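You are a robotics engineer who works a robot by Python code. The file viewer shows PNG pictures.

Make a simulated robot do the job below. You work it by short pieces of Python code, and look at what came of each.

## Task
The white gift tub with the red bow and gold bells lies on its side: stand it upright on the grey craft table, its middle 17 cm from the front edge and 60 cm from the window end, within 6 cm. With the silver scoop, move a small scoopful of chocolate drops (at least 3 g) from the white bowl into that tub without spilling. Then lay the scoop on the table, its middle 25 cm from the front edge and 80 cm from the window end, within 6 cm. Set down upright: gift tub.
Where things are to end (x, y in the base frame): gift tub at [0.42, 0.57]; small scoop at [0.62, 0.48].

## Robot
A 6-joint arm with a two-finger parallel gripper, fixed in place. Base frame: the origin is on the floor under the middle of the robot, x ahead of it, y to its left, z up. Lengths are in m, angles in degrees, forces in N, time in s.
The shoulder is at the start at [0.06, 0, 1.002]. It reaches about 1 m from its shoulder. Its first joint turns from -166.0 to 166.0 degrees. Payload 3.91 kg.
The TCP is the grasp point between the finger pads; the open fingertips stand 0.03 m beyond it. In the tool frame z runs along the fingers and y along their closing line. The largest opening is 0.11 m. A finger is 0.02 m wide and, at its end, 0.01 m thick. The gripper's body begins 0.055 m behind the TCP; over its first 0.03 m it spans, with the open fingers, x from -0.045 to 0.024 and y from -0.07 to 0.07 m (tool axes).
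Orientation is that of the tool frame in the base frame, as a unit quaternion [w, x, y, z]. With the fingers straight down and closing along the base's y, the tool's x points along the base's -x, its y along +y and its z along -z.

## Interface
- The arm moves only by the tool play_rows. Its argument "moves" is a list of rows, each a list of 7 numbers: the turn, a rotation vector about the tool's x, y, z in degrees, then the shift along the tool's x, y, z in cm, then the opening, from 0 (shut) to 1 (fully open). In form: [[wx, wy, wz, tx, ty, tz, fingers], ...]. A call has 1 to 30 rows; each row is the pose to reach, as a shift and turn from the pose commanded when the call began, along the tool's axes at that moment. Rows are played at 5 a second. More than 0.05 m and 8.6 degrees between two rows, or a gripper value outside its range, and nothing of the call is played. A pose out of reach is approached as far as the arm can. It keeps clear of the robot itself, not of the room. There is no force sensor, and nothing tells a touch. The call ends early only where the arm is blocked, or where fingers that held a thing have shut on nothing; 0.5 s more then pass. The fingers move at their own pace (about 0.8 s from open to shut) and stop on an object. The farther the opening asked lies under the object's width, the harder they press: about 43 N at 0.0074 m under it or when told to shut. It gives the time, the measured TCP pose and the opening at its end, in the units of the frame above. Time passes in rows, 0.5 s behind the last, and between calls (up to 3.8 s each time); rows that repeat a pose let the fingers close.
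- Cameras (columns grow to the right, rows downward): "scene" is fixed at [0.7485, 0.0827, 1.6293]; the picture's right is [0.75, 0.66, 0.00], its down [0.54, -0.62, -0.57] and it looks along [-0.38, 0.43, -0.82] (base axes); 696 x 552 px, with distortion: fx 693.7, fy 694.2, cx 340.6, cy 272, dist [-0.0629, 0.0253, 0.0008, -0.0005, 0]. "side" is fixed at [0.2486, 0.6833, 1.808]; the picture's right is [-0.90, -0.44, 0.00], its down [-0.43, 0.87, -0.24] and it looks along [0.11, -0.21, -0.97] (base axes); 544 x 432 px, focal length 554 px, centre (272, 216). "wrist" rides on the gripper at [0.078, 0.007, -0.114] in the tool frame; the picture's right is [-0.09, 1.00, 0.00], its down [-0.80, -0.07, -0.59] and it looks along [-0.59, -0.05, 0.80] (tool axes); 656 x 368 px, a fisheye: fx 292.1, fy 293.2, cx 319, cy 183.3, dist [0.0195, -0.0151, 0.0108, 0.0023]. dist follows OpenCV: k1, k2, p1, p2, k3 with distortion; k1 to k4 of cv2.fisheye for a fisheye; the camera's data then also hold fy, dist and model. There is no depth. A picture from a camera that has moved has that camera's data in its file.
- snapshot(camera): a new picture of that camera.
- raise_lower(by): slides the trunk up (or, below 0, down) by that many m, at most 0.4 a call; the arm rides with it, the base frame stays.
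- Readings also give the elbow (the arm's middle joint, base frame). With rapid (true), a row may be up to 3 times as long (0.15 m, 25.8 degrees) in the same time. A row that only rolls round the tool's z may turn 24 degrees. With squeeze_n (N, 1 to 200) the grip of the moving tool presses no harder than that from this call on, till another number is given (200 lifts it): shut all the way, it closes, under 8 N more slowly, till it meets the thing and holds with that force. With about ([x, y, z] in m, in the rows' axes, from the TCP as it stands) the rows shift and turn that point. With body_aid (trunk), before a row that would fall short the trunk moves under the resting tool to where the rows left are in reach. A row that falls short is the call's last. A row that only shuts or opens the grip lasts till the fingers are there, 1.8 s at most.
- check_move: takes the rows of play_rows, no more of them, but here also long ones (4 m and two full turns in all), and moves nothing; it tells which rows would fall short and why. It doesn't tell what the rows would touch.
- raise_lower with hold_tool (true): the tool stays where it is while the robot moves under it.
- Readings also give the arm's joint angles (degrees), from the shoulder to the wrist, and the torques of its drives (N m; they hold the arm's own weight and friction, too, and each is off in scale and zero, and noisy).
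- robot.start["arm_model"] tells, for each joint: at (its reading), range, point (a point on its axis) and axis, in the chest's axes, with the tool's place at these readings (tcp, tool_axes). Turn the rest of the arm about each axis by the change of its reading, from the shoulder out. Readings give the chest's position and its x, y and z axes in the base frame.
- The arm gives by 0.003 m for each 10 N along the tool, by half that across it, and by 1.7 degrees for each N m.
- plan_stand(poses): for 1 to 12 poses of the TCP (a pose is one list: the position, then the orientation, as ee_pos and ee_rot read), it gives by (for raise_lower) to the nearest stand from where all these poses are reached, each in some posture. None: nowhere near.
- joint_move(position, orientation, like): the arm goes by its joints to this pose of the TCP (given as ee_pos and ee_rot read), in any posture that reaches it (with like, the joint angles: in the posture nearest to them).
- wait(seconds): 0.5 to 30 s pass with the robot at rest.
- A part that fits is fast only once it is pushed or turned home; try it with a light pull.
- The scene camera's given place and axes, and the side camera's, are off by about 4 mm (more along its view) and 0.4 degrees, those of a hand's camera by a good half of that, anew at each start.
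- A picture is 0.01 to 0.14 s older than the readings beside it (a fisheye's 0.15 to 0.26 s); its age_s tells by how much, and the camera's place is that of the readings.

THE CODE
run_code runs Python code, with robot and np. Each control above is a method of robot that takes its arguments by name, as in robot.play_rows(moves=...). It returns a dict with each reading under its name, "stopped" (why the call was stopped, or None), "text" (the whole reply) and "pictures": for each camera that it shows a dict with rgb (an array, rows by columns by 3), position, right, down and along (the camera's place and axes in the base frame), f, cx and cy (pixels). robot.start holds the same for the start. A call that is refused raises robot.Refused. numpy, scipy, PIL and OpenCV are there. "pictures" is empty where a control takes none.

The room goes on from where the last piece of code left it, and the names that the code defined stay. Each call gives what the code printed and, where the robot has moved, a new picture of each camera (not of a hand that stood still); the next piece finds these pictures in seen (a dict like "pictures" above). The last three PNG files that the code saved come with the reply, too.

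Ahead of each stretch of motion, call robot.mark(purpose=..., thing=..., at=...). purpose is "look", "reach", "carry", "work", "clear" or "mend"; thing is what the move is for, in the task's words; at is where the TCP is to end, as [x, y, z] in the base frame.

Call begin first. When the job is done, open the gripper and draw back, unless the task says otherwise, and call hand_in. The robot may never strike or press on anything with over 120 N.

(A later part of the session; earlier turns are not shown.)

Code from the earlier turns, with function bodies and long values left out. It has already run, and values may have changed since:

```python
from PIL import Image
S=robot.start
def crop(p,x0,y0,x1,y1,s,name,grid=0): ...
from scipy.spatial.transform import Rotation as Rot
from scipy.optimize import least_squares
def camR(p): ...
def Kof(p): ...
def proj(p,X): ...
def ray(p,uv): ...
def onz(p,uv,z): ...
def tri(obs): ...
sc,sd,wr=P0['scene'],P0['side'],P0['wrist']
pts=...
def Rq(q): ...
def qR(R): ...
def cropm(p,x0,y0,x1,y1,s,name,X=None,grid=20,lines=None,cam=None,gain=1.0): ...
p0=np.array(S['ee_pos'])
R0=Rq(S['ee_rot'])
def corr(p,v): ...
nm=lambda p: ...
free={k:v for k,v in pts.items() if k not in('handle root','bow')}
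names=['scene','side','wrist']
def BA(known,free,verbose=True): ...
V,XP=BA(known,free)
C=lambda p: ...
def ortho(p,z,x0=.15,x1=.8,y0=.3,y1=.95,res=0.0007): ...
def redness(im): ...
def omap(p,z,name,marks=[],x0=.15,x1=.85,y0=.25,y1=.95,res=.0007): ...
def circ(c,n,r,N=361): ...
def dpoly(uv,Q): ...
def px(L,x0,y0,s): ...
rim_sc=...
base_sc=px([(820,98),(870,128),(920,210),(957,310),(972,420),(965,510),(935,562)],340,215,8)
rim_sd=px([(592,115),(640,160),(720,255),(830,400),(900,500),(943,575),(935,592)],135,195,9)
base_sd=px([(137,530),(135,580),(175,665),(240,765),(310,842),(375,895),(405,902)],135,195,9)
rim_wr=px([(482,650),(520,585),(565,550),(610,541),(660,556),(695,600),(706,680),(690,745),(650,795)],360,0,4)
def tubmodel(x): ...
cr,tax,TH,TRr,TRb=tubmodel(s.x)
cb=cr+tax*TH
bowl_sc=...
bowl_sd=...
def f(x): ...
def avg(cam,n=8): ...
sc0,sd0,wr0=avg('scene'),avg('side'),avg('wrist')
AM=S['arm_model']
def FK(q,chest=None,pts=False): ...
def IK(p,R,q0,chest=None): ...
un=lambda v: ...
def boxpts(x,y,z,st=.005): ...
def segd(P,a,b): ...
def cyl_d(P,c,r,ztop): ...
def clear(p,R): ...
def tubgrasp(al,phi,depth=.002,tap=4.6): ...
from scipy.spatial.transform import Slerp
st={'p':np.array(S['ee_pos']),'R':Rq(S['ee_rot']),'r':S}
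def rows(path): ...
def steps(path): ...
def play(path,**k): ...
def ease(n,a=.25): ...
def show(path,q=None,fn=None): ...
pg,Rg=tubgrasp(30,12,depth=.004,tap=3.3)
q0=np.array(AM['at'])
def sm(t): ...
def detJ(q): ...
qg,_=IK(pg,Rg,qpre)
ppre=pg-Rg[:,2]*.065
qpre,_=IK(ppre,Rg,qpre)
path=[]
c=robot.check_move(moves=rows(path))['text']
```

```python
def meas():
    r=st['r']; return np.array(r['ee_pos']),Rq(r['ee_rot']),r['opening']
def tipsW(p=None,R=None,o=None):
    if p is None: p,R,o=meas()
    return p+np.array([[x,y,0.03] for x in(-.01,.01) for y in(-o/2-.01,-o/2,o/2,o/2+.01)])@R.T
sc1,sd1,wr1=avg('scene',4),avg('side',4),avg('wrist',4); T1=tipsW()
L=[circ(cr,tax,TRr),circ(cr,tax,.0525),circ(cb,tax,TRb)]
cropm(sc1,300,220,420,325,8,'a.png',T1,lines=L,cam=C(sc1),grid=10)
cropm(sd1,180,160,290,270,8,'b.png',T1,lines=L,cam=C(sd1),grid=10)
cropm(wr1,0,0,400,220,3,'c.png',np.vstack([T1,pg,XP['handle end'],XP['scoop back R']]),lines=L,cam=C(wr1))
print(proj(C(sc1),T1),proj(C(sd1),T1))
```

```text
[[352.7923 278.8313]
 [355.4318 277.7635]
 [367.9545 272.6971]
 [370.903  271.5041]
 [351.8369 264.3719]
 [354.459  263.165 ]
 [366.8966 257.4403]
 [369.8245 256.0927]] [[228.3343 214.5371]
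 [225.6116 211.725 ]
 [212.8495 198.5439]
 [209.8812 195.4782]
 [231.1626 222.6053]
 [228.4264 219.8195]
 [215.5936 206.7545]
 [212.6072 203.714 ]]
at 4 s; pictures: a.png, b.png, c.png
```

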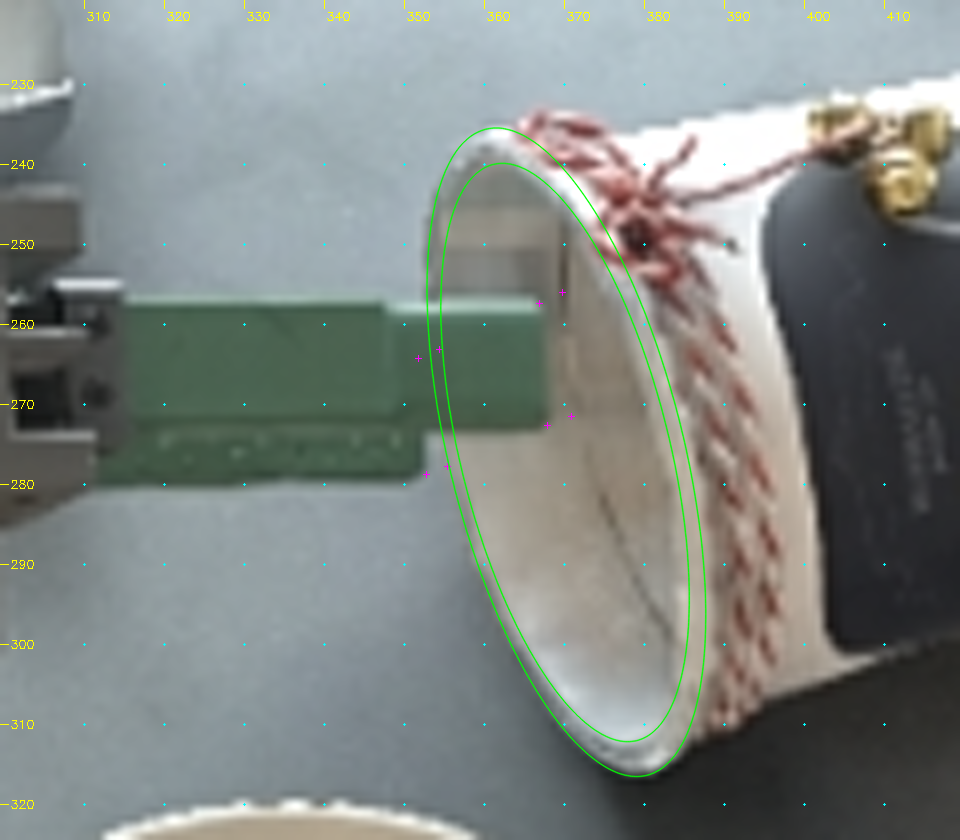

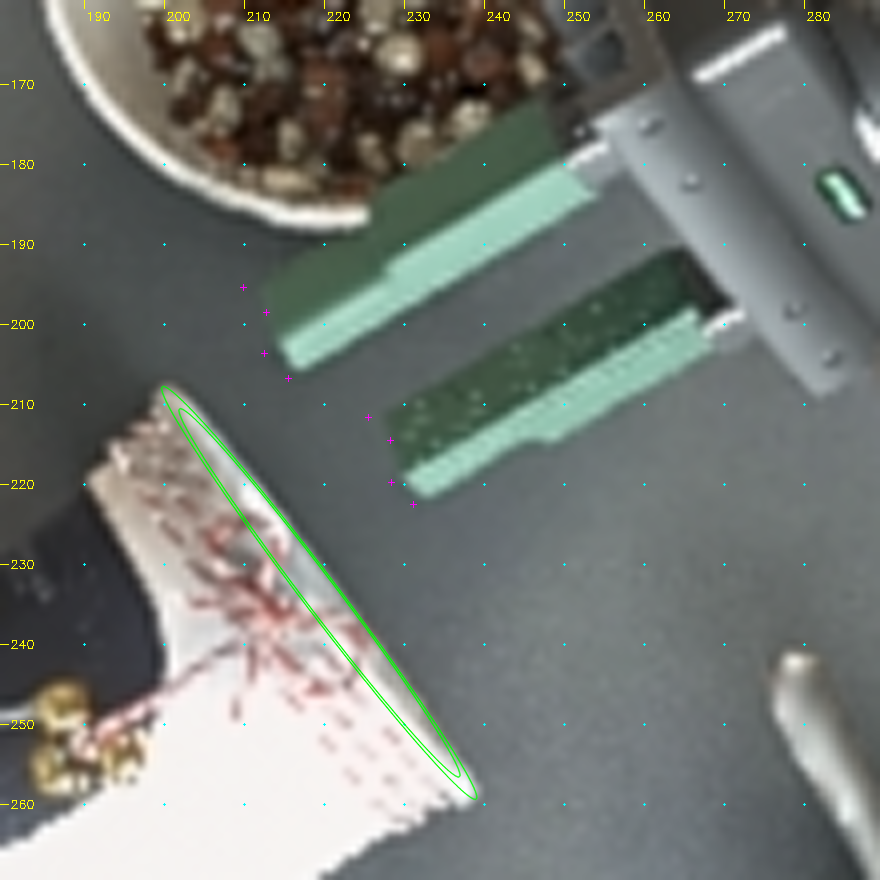

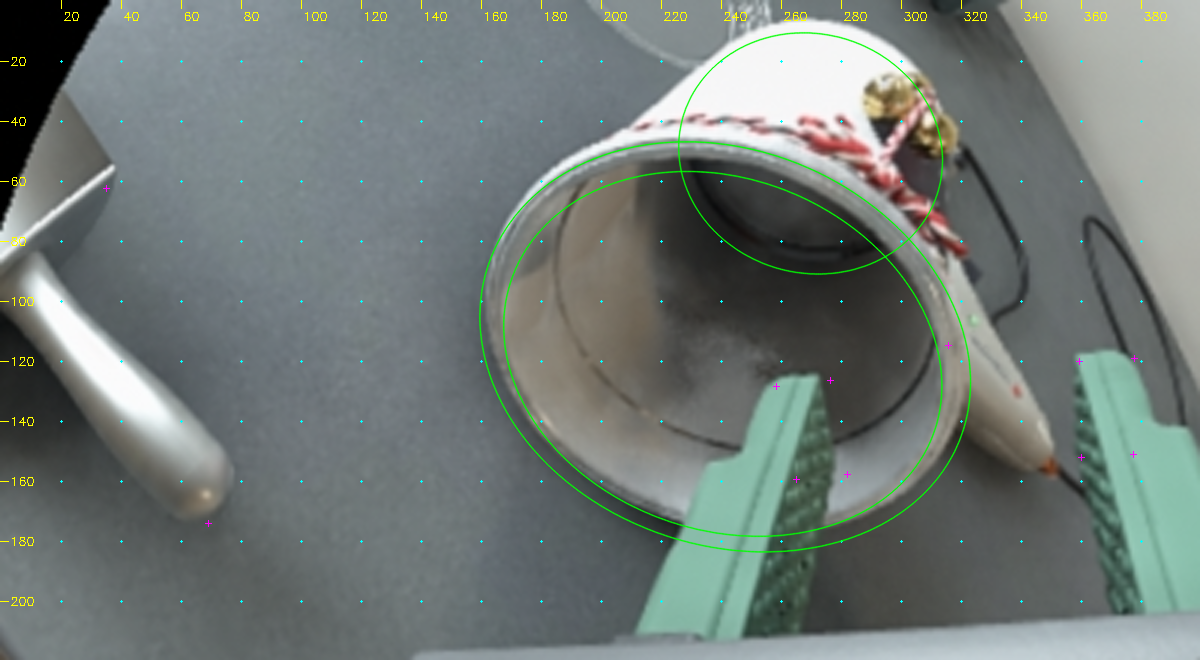

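```python
o1=meas()[2]; pm1,Rm1,_=meas()
tl=lambda o:np.array([[x,y,0.03] for x in(-.01,.01) for y in(-o/2-.0095,-o/2,o/2,o/2+.0095)])
t0,t1=tl(.11),tl(.0455)
KN=[(sc,(66,286.5),p0,R0,t0[1]),(sc,(58.5,292),p0,R0,t0[0]),(sc,(145.5,226.5),p0,R0,t0[2]),(sc,(135.3,218),p0,R0,t0[6]),(sc,(152,221),p0,R0,t0[3]),
(sd,(365,134),p0,R0,t0[3]),(sd,(376.5,139.3),p0,R0,t0[7]),
(wr,(217.5,130.5),p0,R0,t0[5]),(wr,(225.7,160),p0,R0,t0[1]),(wr,(416.3,114.5),p0,R0,t0[6]),(wr,(413.5,146),p0,R0,t0[2])]
for cam,L in((sd1,{4:(232.7,221.7),5:(230,218.7),6:(216.8,205.8),7:(214,202.7),3:(211.7,195.2),1:(227.5,211)}),(sc1,{1:(352.7,279),3:(368.3,272.3),7:(367.3,257.3)}),(wr1,{5:(272,124),1:(277.7,154),6:(358,117),2:(358,149)})):
    for i,uv in L.items(): KN.append((cam,uv,pm1,Rm1,t1[i]))
free['handle end']=[(sc,(299.8,269.5)),(sd,(278,241.3)),(wr,(485.3,101.7)),(wr1,(71,168.5))]
free['scoop back R']=pts['scoop back R']+[(wr1,(37.3,55.5))]
free['glue tip']=pts['glue tip']+[(wr1,(351.5,157.5))]
free['red led']=pts['red led']+[(wr1,(338.5,130))]
def BA2():
    keys=list(free); X0=np.concatenate([np.zeros(19)]+[tri(free[k])[0] for k in keys])
    sig=np.array([np.radians(.4)]*3+[.004,.004,.006]); sig=np.concatenate([sig,sig,sig*.55,[.002]])
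    def f(x):
        V={n:x[6*i:6*i+6] for i,n in enumerate(names)}; r=[x[:19]/sig]
        for p,uv,pp,RR,t in KN: r.append((proj(corr(p,V[nm(p)]),pp+RR@(t+[0,0,x[18]]))[0]-uv)/(1.5 if nm(p)=='wrist' else 1.))
        for j,k in enumerate(keys):
            for p,uv in free[k]: r.append((proj(corr(p,V[nm(p)]),x[19+3*j:22+3*j])[0]-uv)/0.8)
        return np.concatenate(r)
    s=least_squares(f,X0,x_scale=0.005); x=s.x
    V={n:x[6*i:6*i+6] for i,n in enumerate(names)}
    sdv=np.sqrt(np.diag(np.linalg.inv(s.jac.T@s.jac)))
    for n in names: print(n,np.degrees(V[n][:3]),V[n][3:])
    print('tip dz',x[18],'rms',np.sqrt(np.mean(s.fun[19:]**2)),np.abs(s.fun[19:]).max())
    for j,k in enumerate(keys): print(k,x[19+3*j:22+3*j],sdv[19+3*j:22+3*j])
    return V,{k:x[19+3*j:22+3*j] for j,k in enumerate(keys)}
V,XP=BA2(); csc,csd,cwr,cwr1=C(sc),C(sd),C(wr),C(wr1)
rim_wr1=px([(487,290),(500,225),(550,172),(640,143),(720,138),(800,155),(880,203),(940,275),(965,360),(955,430),(910,487),(850,515),(650,515),(570,465),(510,385)],0,0,3)
def f(x):
    cr,ax,H,Rr,Rb=tubmodel(x); A=circ(cr,ax,Rr);B=circ(cr+ax*H,ax,Rb)
    return np.concatenate([dpoly(proj(csc,A),rim_sc),dpoly(proj(csd,A),rim_sd),dpoly(proj(cwr,A),rim_wr),dpoly(proj(cwr1,A),rim_wr1)*.6,dpoly(proj(csc,B),base_sc),dpoly(proj(csd,B),base_sd)])
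s=least_squares(f,[.425,.535,.817,np.radians(64),.1,.12,.058,.045],x_scale=.01); print(s.x,np.degrees(s.x[3:5]),np.sqrt((s.fun**2).mean()))
cr,tax,TH,TRr,TRb=tubmodel(s.x); cb=cr+tax*TH; left=un(np.cross([0,0,1],tax)); up=np.cross(tax,left)
print(circ(cr,tax,TRr)[:,2].min(),circ(cb,tax,TRb)[:,2].min())
def f(x):
    A=circ(x[:3],[0,0,1],x[3]); return np.concatenate([dpoly(proj(csc,A),bowl_sc),dpoly(proj(csd,A),bowl_sd)])
s=least_squares(f,[.49,.39,.83,.075],x_scale=.01); print('bowl',s.x,np.sqrt((s.fun**2).mean())); BC=s.x[:3].copy();BR=s.x[3]
for z in np.arange(.754,.768,.001):
    a=redness(ortho(csc,z,.15,.33,.66,.86)); b=redness(ortho(csd,z,.15,.33,.66,.86)); print(round(z,4),round((a*b).mean(),1),end='; ')
pg2,Rg2=tubgrasp(30,12,depth=.004,tap=3.3); print('\n',pg,pg2,Rg.T@(pg2-pg),np.degrees(Rot.from_matrix(Rg.T@Rg2).as_rotvec()),clear(pg2,Rg2))
```

```text
scene [ 0.0272 -0.3509  0.4898] [ 0.0048  0.0012 -0.0032]
side [ 0.1214 -0.2067  0.1647] [ 0.0033 -0.0018 -0.0004]
wrist [ 0.1747 -0.0636  0.1   ] [0.0017 0.0035 0.0017]
tip dz -0.0018280571531660089 rms 0.5266523741873911 1.561291420454116
handle end [0.322  0.4931 0.7843] [0.0007 0.0011 0.0021]
scoop back L [0.2549 0.5096 0.7818] [0.0009 0.0014 0.0023]
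scoop back R [0.285  0.5522 0.7914] [0.0008 0.0014 0.0019]
twine ball [0.3883 0.8827 0.7719] [0.0013 0.0025 0.0027]
glue stick end [0.5127 0.6487 0.7761] [0.0014 0.0018 0.0028]
glue tip [0.6755 0.5773 0.7756] [0.0016 0.0013 0.0015]
bell [0.4505 0.5879 0.8709] [0.001  0.0014 0.0017]
red led [0.6197 0.5997 0.791 ] [0.0015 0.0013 0.0014]
estop [-0.0803  0.2018  0.2618] [0.0042 0.0026 0.0092]
[0.4214 0.5344 0.8183 1.1049 0.1219 0.1237 0.0582 0.0462] [63.3047  6.984 ] 0.6435454081459999
0.7605420593801676 0.7574591702794015
bowl [0.4874 0.3887 0.8253 0.0755] 0.6468330794432124
0.754 -9.9; 0.755 -6.3; 0.756 -1.3; 0.757 5.1; 0.758 12.3; 0.759 19.5; 0.76 26.1; 0.761 30.9; 0.762 33.5; 0.763 33.2; 0.764 30.2; 0.765 24.7; 0.766 17.7; 0.767 9.9; 0.768 2.3; 
 [0.4479 0.5305 0.8646] [0.4483 0.5322 0.8657] [0.0013 0.001  0.0012] [ 0.0961  0.3963 -0.0947] {'bowl': np.float64(0.021), 'scoop': np.float64(0.054), 'table': np.float64(0.05)}
at 4 s; pictures: none, as the robot has not moved
```

```python
ZT=.760
def lin(p1,R1,n,g0,g1=None,p0_=None,R0_=None,a=.3):
    pa=st['p'] if p0_ is None else p0_; Ra=st['R'] if R0_ is None else R0_; g1=g0 if g1 is None else g1
    sl=Slerp([0,1],Rot.from_matrix([Ra,R1]))
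    return [(pa+(p1-pa)*s,sl(min(s,1)).as_matrix(),g0+(g1-g0)*s) for s in ease(n,a)]
pg,Rg=pg2,Rg2
off=np.array([0.0004,-.0005,.0022])
path=lin(pg-off,Rg,6,.4,.28)+[(pg-off,Rg,0)]
robot.mark(purpose='reach',thing='gift tub',at=pg.tolist())
r=play(path,squeeze_n=22)
```

```text
clock: 7.7
ee_pos: [0.448, 0.5341, 0.8621]
ee_rot: [0.042, 0.421, 0.677, 0.603]
opening: 0.0082
joint angles: [-61.7, 59.0, 0.0, 93.1, 9.8, -46.8, 113.2]
joint torques: [-1.06, -30.36, 0.04, -3.67, -0.5, -0.31, 0.09]
elbow: [0.2239, 0.301, 1.2645]
joints allow a turn about the tool's z of: [60.0, -280.0]
trunk travel left (down, up): [-0.417, 0.123]
chest position: [0.0004, 0.0014, 1.003]
chest axes: [[1.0, -0.0001, -0.0004], [0.0001, 1.0, -0.0015], [0.0004, 0.0015, 1.0]]
err mm [ 0.1271  1.4273 -1.3786] deg [ 0.036   0.0112 -0.0954] None
at 8 s; pictures: scene, wrist, side
```

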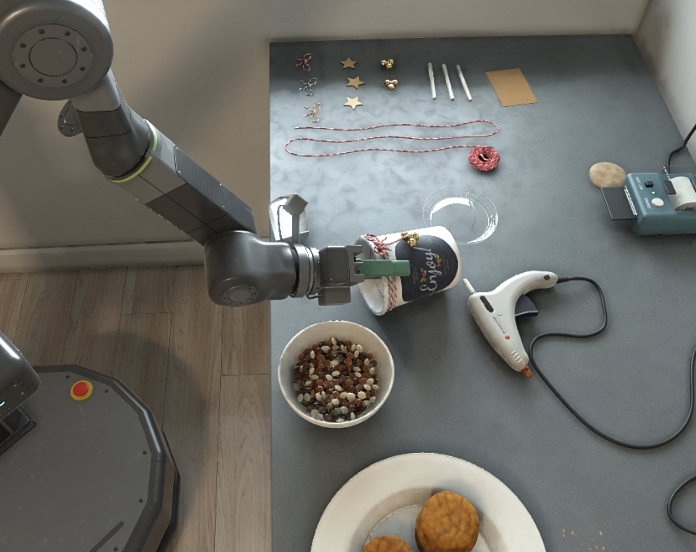

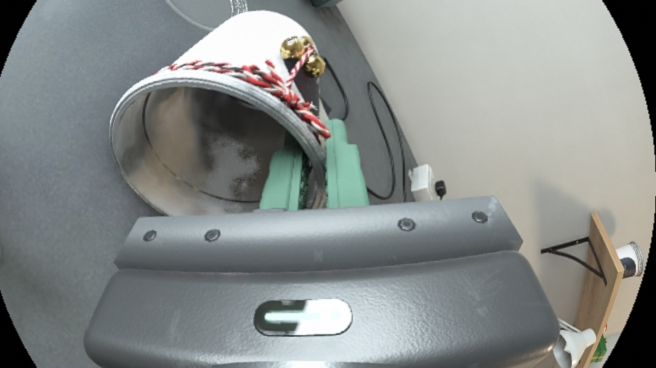

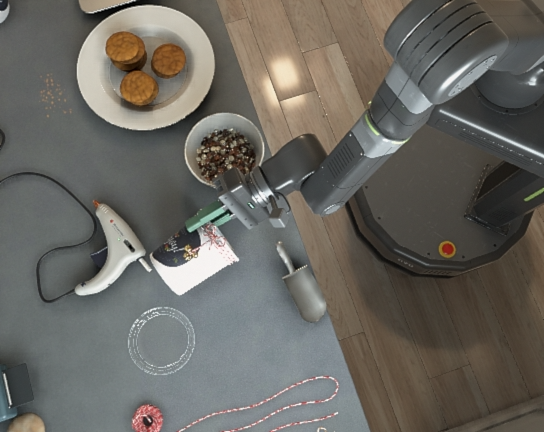

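```python
pc=st['p'].copy()+[0,0,.0005];Rc=st['R'].copy()
cr_t=Rc.T@(cr-pc); ax_t=Rc.T@tax
TUB=np.vstack([circ(cr_t,ax_t,TRr,60),circ(cr_t+ax_t*TH,ax_t,TRb+.001,60)])
def tubclear(p,R):
    P=p+TUB@R.T
    return dict(low=(P[:,2].min()-ZT).round(3),stick=(segd(P,XP['glue stick end'],(.545,.635,.776)).min()-.004).round(3),bowl=min(cyl_d(P,BC,BR,BC[2]).min().round(3),clear(p,R)['bowl']),tilt=np.degrees(np.arccos(-(R@ax_t)[2])).round(0))
def align(R,a_t,target=(0,0,-1)):
    a=R@a_t; v=np.cross(a,target); return Rot.from_rotvec(un(v)*np.arctan2(np.linalg.norm(v),a@np.array(target))).as_matrix()@R
Ru=align(Rc,ax_t)
pu=np.array([.42,.57,ZT+.02])-Ru@(cr_t+ax_t*TH)
ch=st['r']['chest position']
qa=np.array(st['r']['joint angles']); pfk,Rfk=FK(qa,ch); print('model - commanded',pfk-st['p'],np.degrees(Rot.from_matrix(Rfk@st['R'].T).as_rotvec()))
qu,e=IK(pu,Ru,[-60,50,0,40,0,90,110],ch); print(pu,Ru,qu,e)
path=[]
for s_ in ease(22,.2):
    # pitch starts a little after the lift
    u=np.clip((s_-.03)/.97,0,1)
    q=qa+(qu-qa)*u; q[4]=qa[4]*(1-sm(s_/.25))+qu[4]*sm((s_-.5)/.5)
    p,R=FK(q,ch)
    # wanted radius and height, reached in the arm's plane
    want=pfk+(pu-pfk)*sm(s_); want[2]=pfk[2]+(pu[2]-pfk[2])*s_+.058*np.sin(np.pi*s_**.75)
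    rad=np.array([np.cos(np.radians(-q[0])),np.sin(np.radians(-q[0])),0]); tot=q[1]+q[3]+q[5]
    def f(x):
        qq=q.copy();qq[1],qq[3]=x;qq[5]=tot-x[0]-x[1];P=FK(qq,ch)[0];return [(P-want)@rad,P[2]-want[2]]
    x=least_squares(f,q[[1,3]]).x; q[1],q[3]=x;q[5]=tot-x.sum(); p,R=FK(q,ch)
    # express relative to the model's present pose
    path.append((st['p']+st['R']@Rfk.T@(p-pfk),st['R']@Rfk.T@R,0)); print(q.round(1),path[-1][0],{k:float(v) for k,v in tubclear(*path[-1][:2]).items()})
print(steps(path),robot.check_move(moves=rows(path))['text'])
```

```text
model - commanded [0.0012 0.0008 0.0025] [0.1551 0.0158 0.0522]
[0.4627 0.6007 0.8989] [[-0.5471  0.8344  0.0671]
 [ 0.8109  0.5482 -0.2047]
 [-0.2076 -0.0576 -0.9765]] [-63.7475  72.3811   0.      24.3739  -8.6919  92.2081 120.4423] 1.4832059321016645e-05
[-61.7  58.4   0.   93.2   9.8 -46.4 113.2] [0.4477 0.5328 0.8679] {'low': 0.0, 'stick': 0.02, 'bowl': 0.023, 'tilt': 83.0}
[-61.7  57.3   0.   93.5   9.5 -45.6 113.2] [0.4469 0.5334 0.876 ] {'low': 0.009, 'stick': 0.021, 'bowl': 0.03, 'tilt': 83.0}
[-61.8  55.    0.   93.7   8.4 -41.  113.4] [0.4428 0.5362 0.8865] {'low': 0.015, 'stick': 0.027, 'bowl': 0.043, 'tilt': 81.0}
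[-61.9  52.2   0.   93.5   6.1 -34.1 113.7] [0.4362 0.5413 0.8983] {'low': 0.02, 'stick': 0.037, 'bowl': 0.052, 'tilt': 77.0}
[-62.   49.5   0.   92.6   2.9 -25.6 114.2] [0.4296 0.5476 0.91  ] {'low': 0.024, 'stick': 0.048, 'bowl': 0.057, 'tilt': 72.0}
[-62.1  47.5   0.   90.7   0.5 -16.9 114.6] [0.4264 0.5531 0.9192] {'low': 0.026, 'stick': 0.056, 'bowl': 0.061, 'tilt': 67.0}
[-62.2  46.3   0.   88.    0.   -8.  115. ] [0.4267 0.5576 0.9262] {'low': 0.028, 'stick': 0.061, 'bowl': 0.065, 'tilt': 62.0}
[-62.3  45.7   0.   84.7   0.    0.8 115.4] [0.4276 0.5624 0.9311] {'low': 0.029, 'stick': 0.064, 'bowl': 0.069, 'tilt': 57.0}
[-62.5  45.7   0.   81.    0.    9.4 115.9] [0.4287 0.5676 0.9341] {'low': 0.029, 'stick': 0.066, 'bowl': 0.074, 'tilt': 53.0}
[-62.6  46.3   0.   77.    0.   17.7 116.3] [0.43   0.573  0.9355] {'low': 0.028, 'stick': 0.068, 'bowl': 0.078, 'tilt': 48.0}
[-62.7  47.4   0.   72.6  -0.   25.8 116.7] [0.4313 0.5786 0.9353] {'low': 0.027, 'stick': 0.069, 'bowl': 0.083, 'tilt': 43.0}
[-62.8  49.    0.   68.   -0.3  33.7 117.1] [0.4331 0.5839 0.9338] {'low': 0.025, 'stick': 0.069, 'bowl': 0.086, 'tilt': 38.0}
[-62.9  51.    0.   63.3  -1.1  41.4 117.6] [0.4361 0.5884 0.9312] {'low': 0.023, 'stick': 0.068, 'bowl': 0.089, 'tilt': 34.0}
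[-63.1  53.3   0.   58.4  -2.3  48.9 118. ] [0.4403 0.592  0.9276] {'low': 0.021, 'stick': 0.065, 'bowl': 0.09, 'tilt': 29.0}
[-63.2  56.    0.   53.3  -3.8  56.2 118.4] [0.4454 0.5947 0.9232] {'low': 0.019, 'stick': 0.062, 'bowl': 0.091, 'tilt': 24.0}
[-63.3  58.9   0.   47.9  -5.2  63.5 118.8] [0.4508 0.5966 0.9182] {'low': 0.017, 'stick': 0.06, 'bowl': 0.091, 'tilt': 18.0}
[-63.4  62.1   0.   42.3  -6.6  70.9 119.3] [0.4558 0.5978 0.9127] {'low': 0.016, 'stick': 0.059, 'bowl': 0.092, 'tilt': 13.0}
[-63.5  65.5   0.   36.5  -7.7  78.2 119.7] [0.4597 0.5987 0.907 ] {'low': 0.016, 'stick': 0.061, 'bowl': 0.083, 'tilt': 9.0}
[-63.6  68.4   0.   31.4  -8.4  84.2 120. ] [0.4615 0.5992 0.9023] {'low': 0.016, 'stick': 0.064, 'bowl': 0.076, 'tilt': 5.0}
[-63.7  70.6   0.   27.6  -8.6  88.6 120.3] [0.4619 0.5996 0.899 ] {'low': 0.017, 'stick': 0.068, 'bowl': 0.073, 'tilt': 2.0}
[-63.7  71.9   0.   25.2  -8.7  91.3 120.4] [0.4617 0.5999 0.897 ] {'low': 0.017, 'stick': 0.071, 'bowl': 0.071, 'tilt': 0.0}
[-63.7  72.4   0.   24.4  -8.7  92.2 120.4] [0.4615 0.5999 0.8963] {'low': 0.017, 'stick': 0.072, 'bowl': 0.07, 'tilt': 0.0}
(np.float64(0.01484039414853438), np.float64(5.686874430469513)) every row is in reach
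at 8 s; pictures: scene, wrist, side
```

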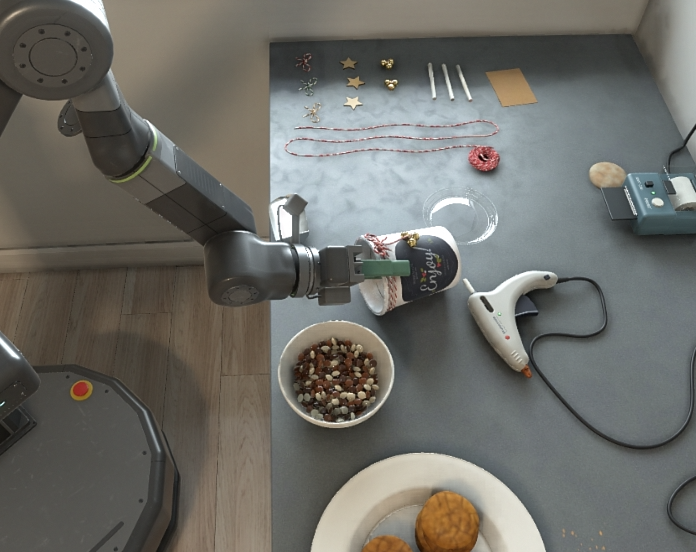

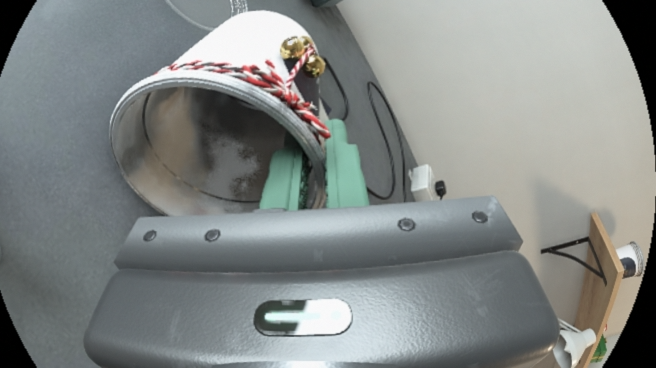

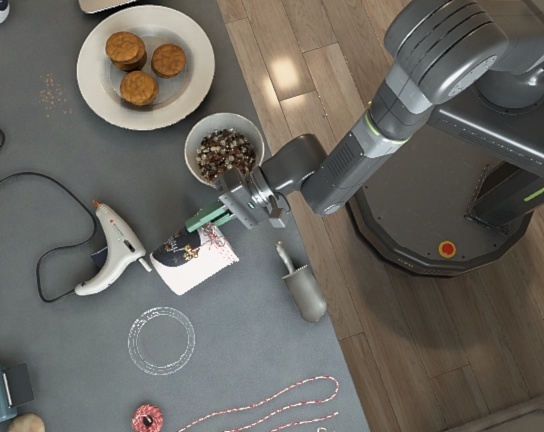

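```python
wr2=seen['wrist']
robot.mark(purpose='carry',thing='gift tub',at=(pu-[0,0,.02]).tolist())
r=play(path)
```

```text
clock: 12.4
ee_pos: [0.4633, 0.6, 0.8975]
ee_rot: [0.08, 0.47, 0.876, -0.076]
opening: 0.0083
joint angles: [-63.6, 72.0, 0.0, 25.0, -8.8, 92.0, 120.6]
joint torques: [-0.08, -44.21, 0.11, -10.58, -1.52, 0.11, 0.05]
elbow: [0.2341, 0.3532, 1.1856]
joints allow a turn about the tool's z of: [50.0, -290.0]
trunk travel left (down, up): [-0.417, 0.123]
chest position: [-0.0002, 0.0016, 1.0016]
chest axes: [[1.0, 0.0, -0.0008], [0.0, 1.0, -0.0025], [0.0008, 0.0025, 1.0]]
err mm [1.7569 0.054  1.2096] deg [-0.0495 -0.0935 -0.0247] None
at 12 s; pictures: scene, wrist, side
```

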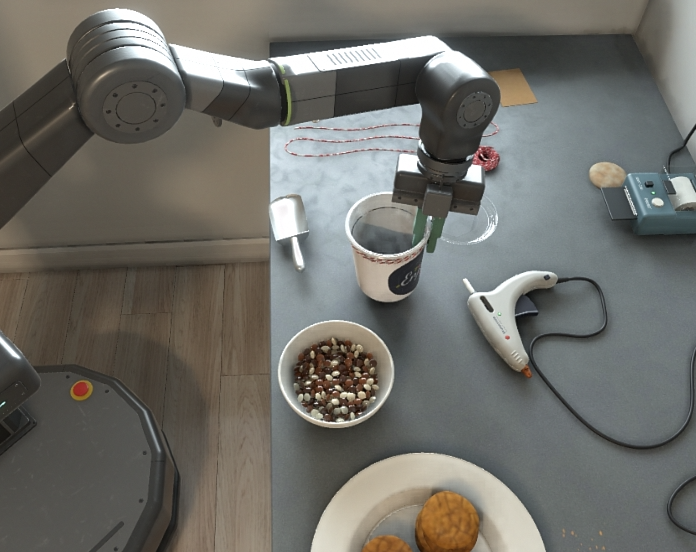

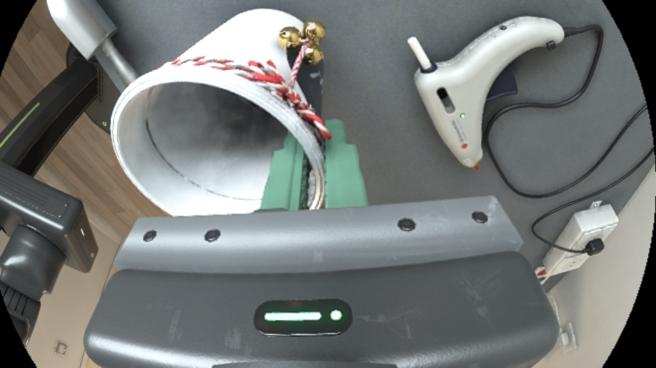

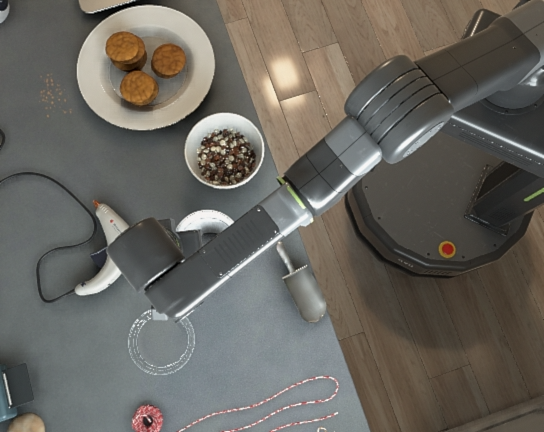

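```python
sc3,sd3,wr3=avg('scene',4),avg('side',4),avg('wrist',4)
pm,Rm,_=meas()
c1=pm+Rm@cr_t;a1=Rm@ax_t
L=[circ(c1,a1,TRr),circ(c1+a1*TH,a1,TRb)]
cropm(sc3,330,180,460,315,8,'a.png',tipsW(),lines=L,cam=C(sc3),grid=10)
cropm(sd3,160,190,260,270,8,'b.png',lines=L,cam=C(sd3),grid=10)
cropm(wr3,0,0,400,220,3,'c.png',lines=L,cam=C(wr3))
```

```text
at 12 s; pictures: a.png, b.png, c.png
```

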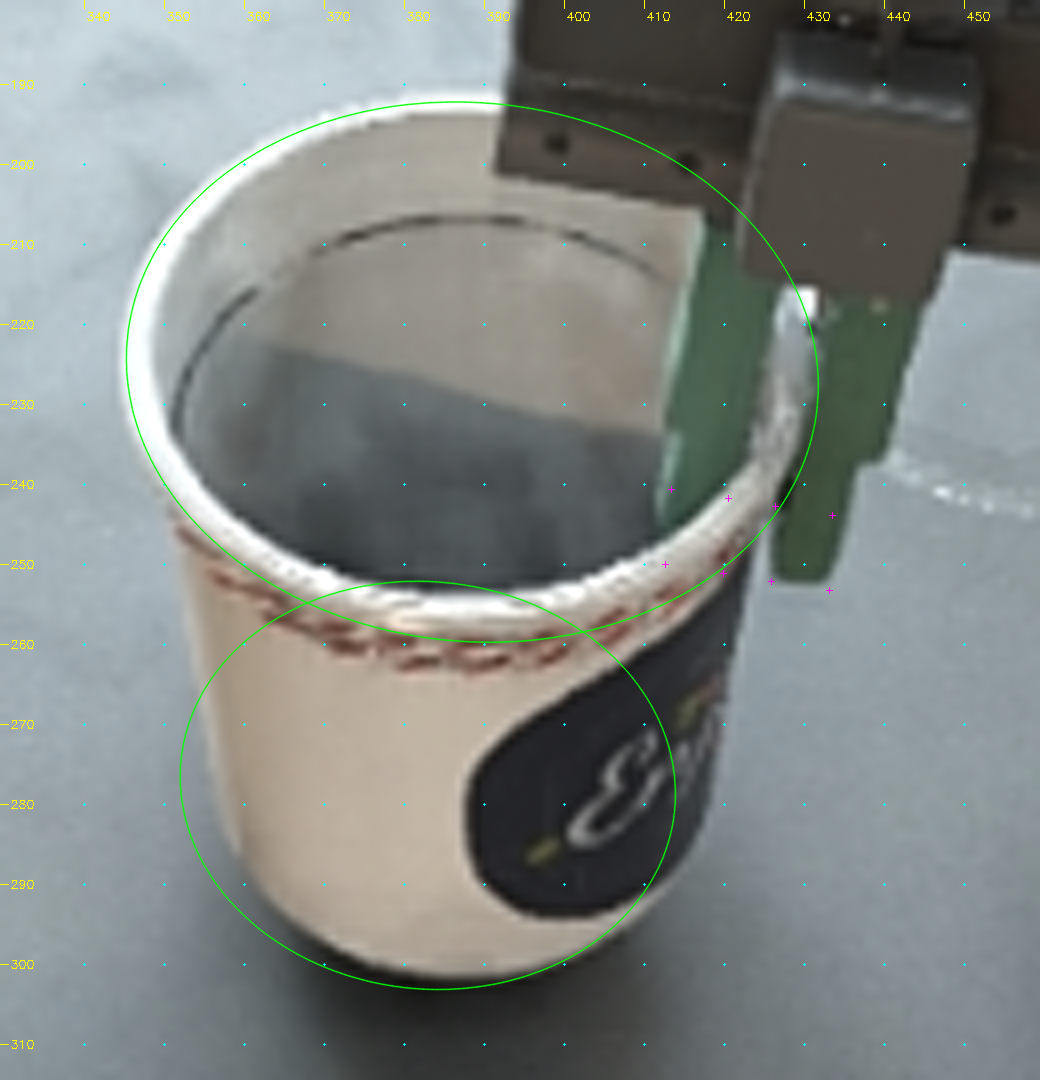

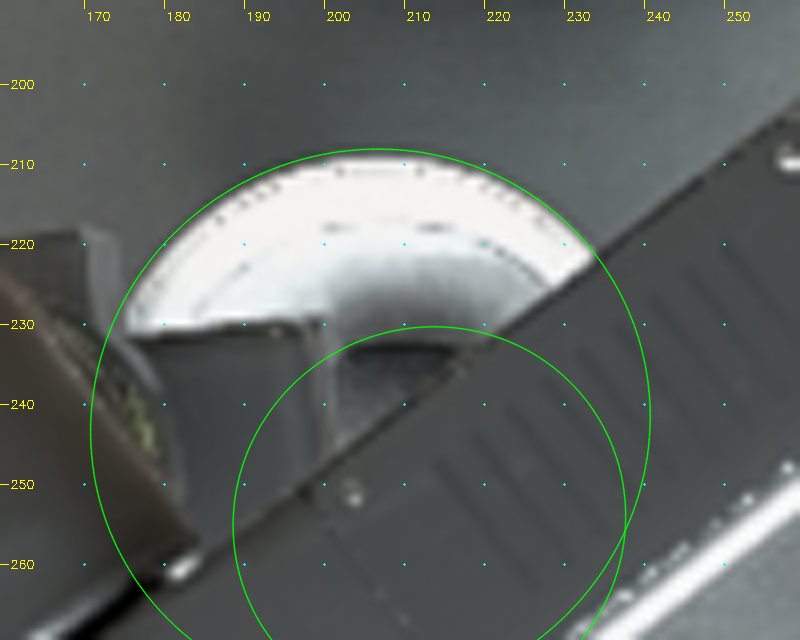

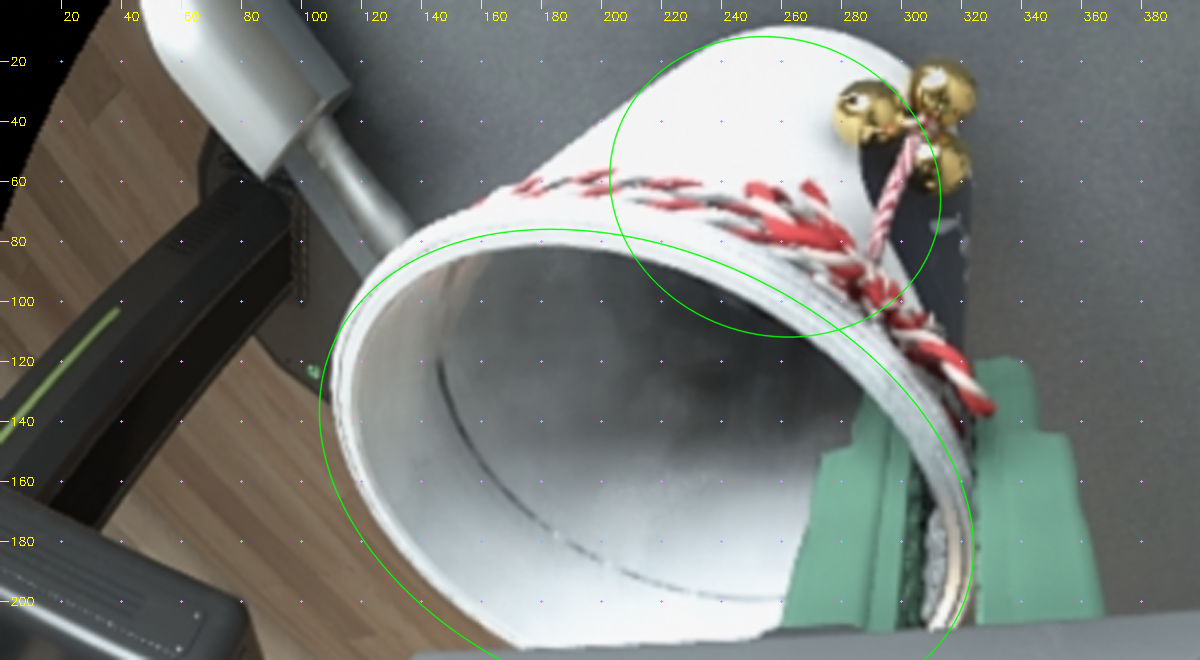

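```python
r_sc=px([(500,95),(420,93),(300,122),(200,188),(140,280),(122,370),(142,460),(205,548),(330,618),(470,640),(620,622),(750,535),(815,400)],330,180,8)
b_sc=px([(230,835),(255,888),(320,945),(400,973),(470,980),(560,966),(650,913),(700,845)],330,180,8)
r_sd=px([(122,320),(170,245),(260,178),(380,154),(490,178),(585,255)],160,190,8)
b_wr=px([(700,57),(740,35),(800,26),(860,38),(905,64)],0,0,3)
def f(x):
    a=un([x[3],x[4],-1]);A=circ(x[:3],a,TRr);B=circ(x[:3]+a*x[5],a,TRb)
    return np.concatenate([dpoly(proj(C(sc3),A),r_sc),dpoly(proj(C(sc3),B),b_sc),dpoly(proj(C(sd3),A),r_sd),.5*dpoly(proj(C(wr3),B),b_wr),[(x[5]-TH)*1000]])
s=least_squares(f,[*c1,0,0,TH],x_scale=.01);print(s.x,np.sqrt((s.fun**2).mean()))
c3=s.x[:3];a3=un([s.x[3],s.x[4],-1]);H3=s.x[5]; print(c3+a3*H3,np.degrees(np.arccos(-a3[2])))
pm=(pm+st['p'])/2
cr_t=st['R'].T@(c3-st['p']);ax_t=st['R'].T@a3
Rd=align(st['R'],ax_t); pd=np.array([.42,.57,ZT-.0003])-Rd@(cr_t+ax_t*H3); print(st['p'],pd)
```

```text
[0.4196 0.5696 0.9024 0.0455 0.0434 0.1236] 0.573536504473876
[0.4252 0.5749 0.779 ] 3.5955945493607624
[0.4615 0.5999 0.8963] [0.4616 0.6    0.874 ]
at 12 s; pictures: none, as the robot has not moved
```

```python
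robot.mark(purpose='carry',thing='gift tub',at=pd.tolist())
r=play(lin(pd,Rd,6,0,a=.4))
sc4=avg('scene',4);wr4=avg('wrist',4)
L=[circ([.42,.57,ZT+TH],[0,0,1],TRr),circ([.42,.57,ZT],[0,0,1],TRb)]
cropm(sc4,330,190,460,325,8,'a.png',tipsW(),lines=L,cam=C(sc4),grid=10)
cropm(wr4,0,0,400,220,3,'c.png',lines=L,cam=C(wr4))
```

```text
clock: 13.8
ee_pos: [0.4632, 0.5998, 0.8781]
ee_rot: [0.068, 0.468, 0.875, -0.103]
opening: 0.0083
joint angles: [-63.3, 75.5, 0.0, 20.7, -7.4, 95.7, 119.6]
joint torques: [-0.14, -39.67, 0.04, -7.48, -0.94, 0.21, 0.05]
elbow: [0.2419, 0.3609, 1.1586]
joints allow a turn about the tool's z of: [50.0, -290.0]
trunk travel left (down, up): [-0.417, 0.123]
chest position: [-0.0002, 0.0014, 1.0018]
chest axes: [[1.0, 0.0, -0.0008], [0.0, 1.0, -0.0023], [0.0008, 0.0023, 1.0]]
err mm [ 1.6148 -0.2468  4.1047] deg [ 0.3361 -0.0329 -0.234 ] None
at 14 s; pictures: scene, wrist, side, a.png, c.png
```

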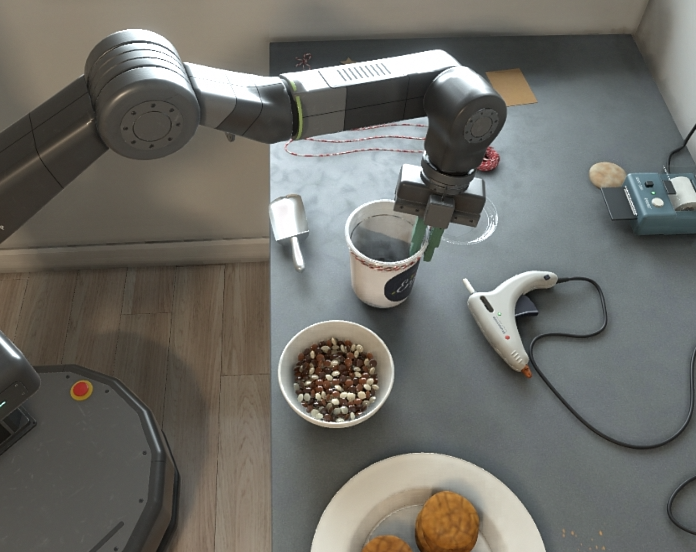

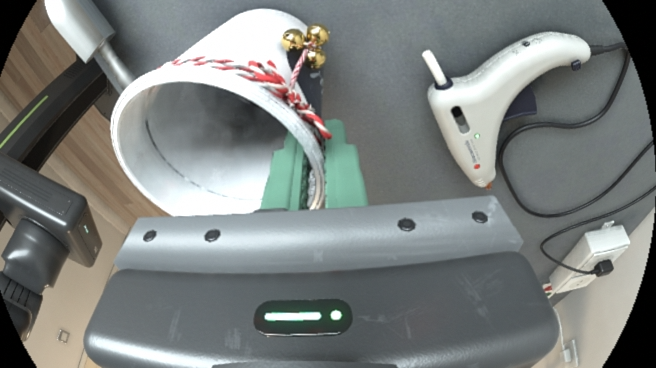

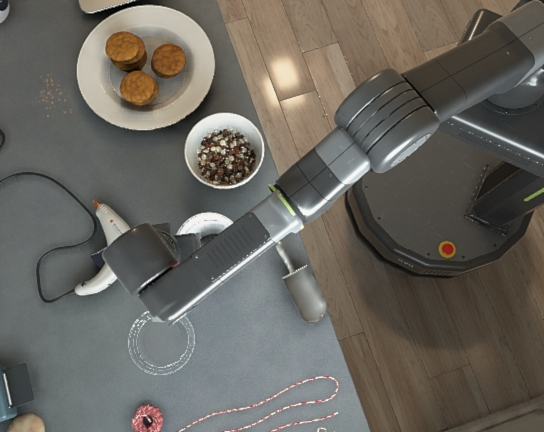

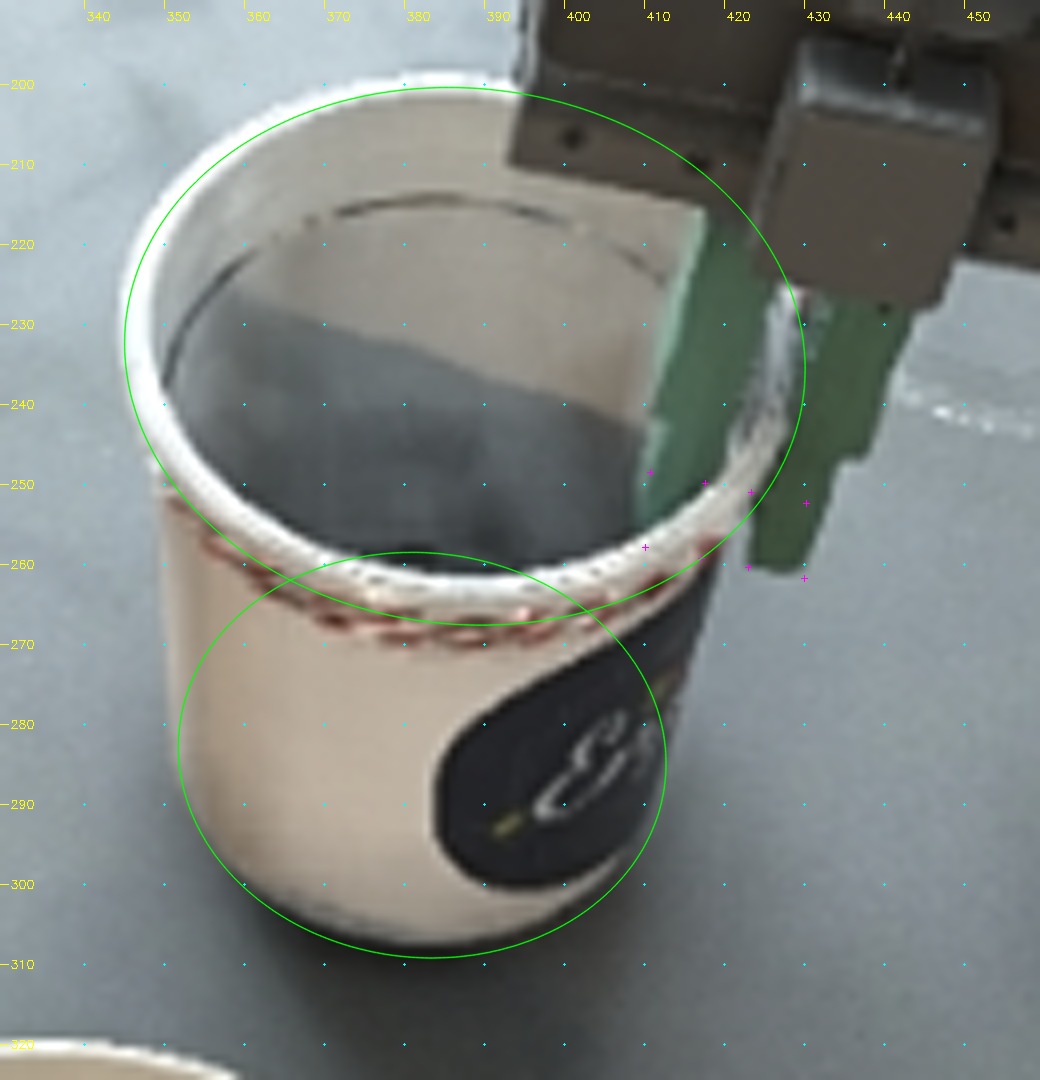

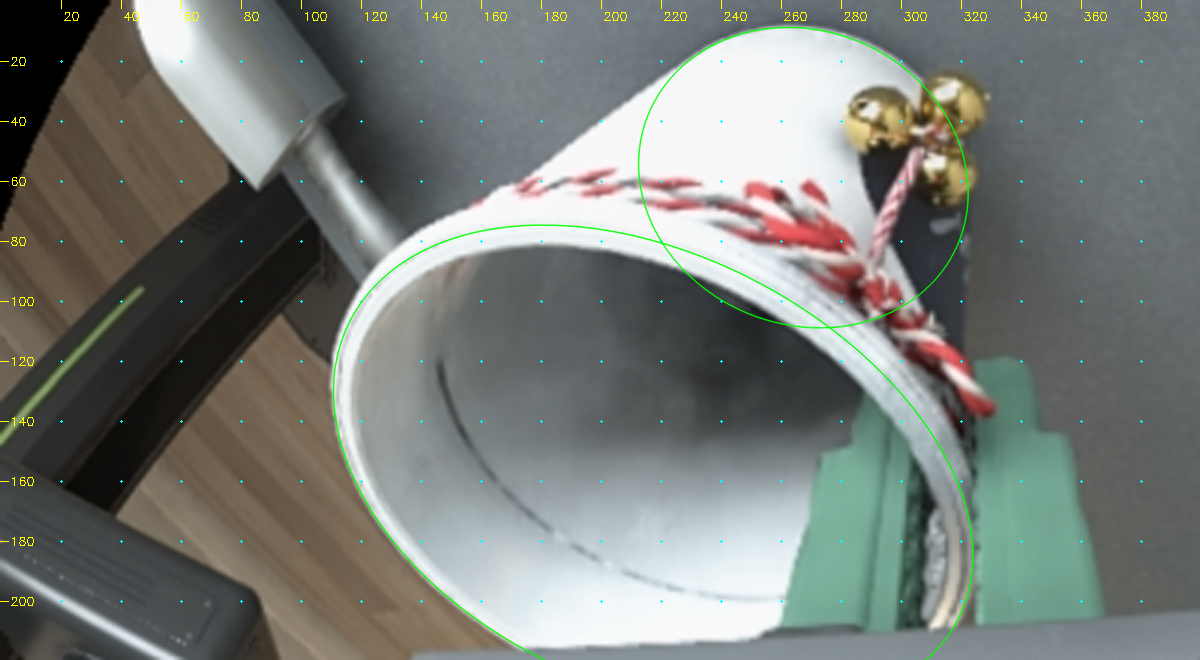

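```python
cw3,cw4=C(wr3),C(wr4)
BL=tri([(csc,(275.7,240)),(csd,(306.3,264.7)),(cwr,(500.5,56.7)),(cw3,(87.5,59)),(cw4,(85.5,62.5))]);print(BL)
BRr=tri([(csc,(308.2,230.3)),(csd,(282,277.7)),(cwr,(524,81)),(cwr1,(37.3,55.5)),(cw3,(116,28.5)),(cw4,(114.5,32))]);print(BRr)
BL,BRr=BL[0],BRr[0]
# handle centre line from several views
cl=[(csc,px([(430,585),(450,720),(487,890)],255,185,11)),(csd,px([(327,430),(262,290),(192,140)],262,232,11)),(cwr,px([(392,658),(290,790),(190,935)],470,5,10)),(cwr1,px([(25,290),(100,372),(192,478)],0,0,3)),(cw3,px([(320,137),(390,225)],0,0,3))]
def f(x):
    a=x[:3];b=x[3:];return np.concatenate([dpoly(proj(c,[a+(b-a)*t for t in np.linspace(-.3,1.3,30)]),q) for c,q in cl]+[[(a[0]-.272)*1e3,(b[0]-.322)*1e3]])
s=least_squares(f,[.272,.531,.781,.322,.493,.784],x_scale=.01);print(s.x,s.fun.round(1))
ha,hb=s.x[:3],s.x[3:]
fw=un(ha-hb);print('fw',fw,np.degrees(np.arctan2(fw[1],fw[0])),'back edge',un(BL-BRr),np.linalg.norm(BL-BRr))
print('tip',tri([(csc,(285,195.7)),(csd,(318,319.5)),(cwr,(545,23))]))
# model in the scoop's frame: x forward, y left, z up; origin middle of the back plate's top edge
so=(BL+BRr)/2; sx=un([fw[0],fw[1],0]); sy=un((BL-BRr)-sx*((BL-BRr)@sx)); SR=np.stack([sx,sy,np.cross(sx,sy)],1)
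def scoop_lines(o,R,Ls=.095,w=.0265,d=.0265):
    t=np.linspace(0,np.pi,25);L=[]
    for x in(0,.03,.06): L.append(np.stack([np.full(25,x),w*np.cos(t),-d*np.sin(t)],1))
    L+= [np.array([[0,w,0],[0,-w,0]]),np.array([[x,0,-d] for x in np.linspace(0,Ls,8)]),np.array([[x,w,0] for x in np.linspace(0,.06,8)]),np.array([[x,-w,0] for x in np.linspace(0,.06,8)])]
    return [o+l@R.T for l in L]
L=scoop_lines(so,SR)+[np.array([ha,hb])]
print(so,SR,SR.T@(ha-so),SR.T@(hb-so))
cropm(sc0,255,185,325,285,7,'a1.png',lines=L,cam=csc,grid=10);cropm(sd0,262,232,337,332,7,'a2.png',lines=L,cam=csd,grid=10)
Image.fromarray(np.hstack([np.array(Image.open(n)) for n in('a1.png','a2.png')])).save('a.png')
cropm(wr0,470,5,565,115,8,'b.png',lines=L,cam=cwr,grid=10)
cropm(wr3,30,0,160,100,8,'c.png',lines=L,cam=cw3,grid=10)
```

```text
(array([0.255 , 0.5108, 0.7788]), [[0.3, 0.9], [-0.4, 1.0], [-0.3, -0.2], [-2.1, 1.4], [0.6, 0.2]])
(array([0.2863, 0.5556, 0.7832]), [[2.4, 2.5], [-1.7, 1.7], [-1.2, -0.9], [1.9, 4.3], [-5.6, 1.1], [-5.1, 0.8]])
[0.272  0.5341 0.7727 0.322  0.497  0.7774] [0.4 1.4 1.6 0.4 0.9 1.5 1.  0.6 1.3 0.4 1.  0.2 0.3 1.5 0.  0. ]
fw [-0.8012  0.5936 -0.0752] 143.46665345675925 back edge [-0.5715 -0.8168 -0.0786] 0.05490308220263791
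tip (array([0.1951, 0.5904, 0.7723]), [[-0.6, -0.7], [-1.7, -0.5], [-0.3, -1.4]])
[0.2706 0.5332 0.781 ] [[-0.8035 -0.5934 -0.0468]
 [ 0.5953 -0.801  -0.0632]
 [ 0.     -0.0787  0.9969]] [-0.0005 -0.0009 -0.0084] [-0.0628 -0.0012 -0.0037]
at 14 s; pictures: a.png, b.png, c.png
```

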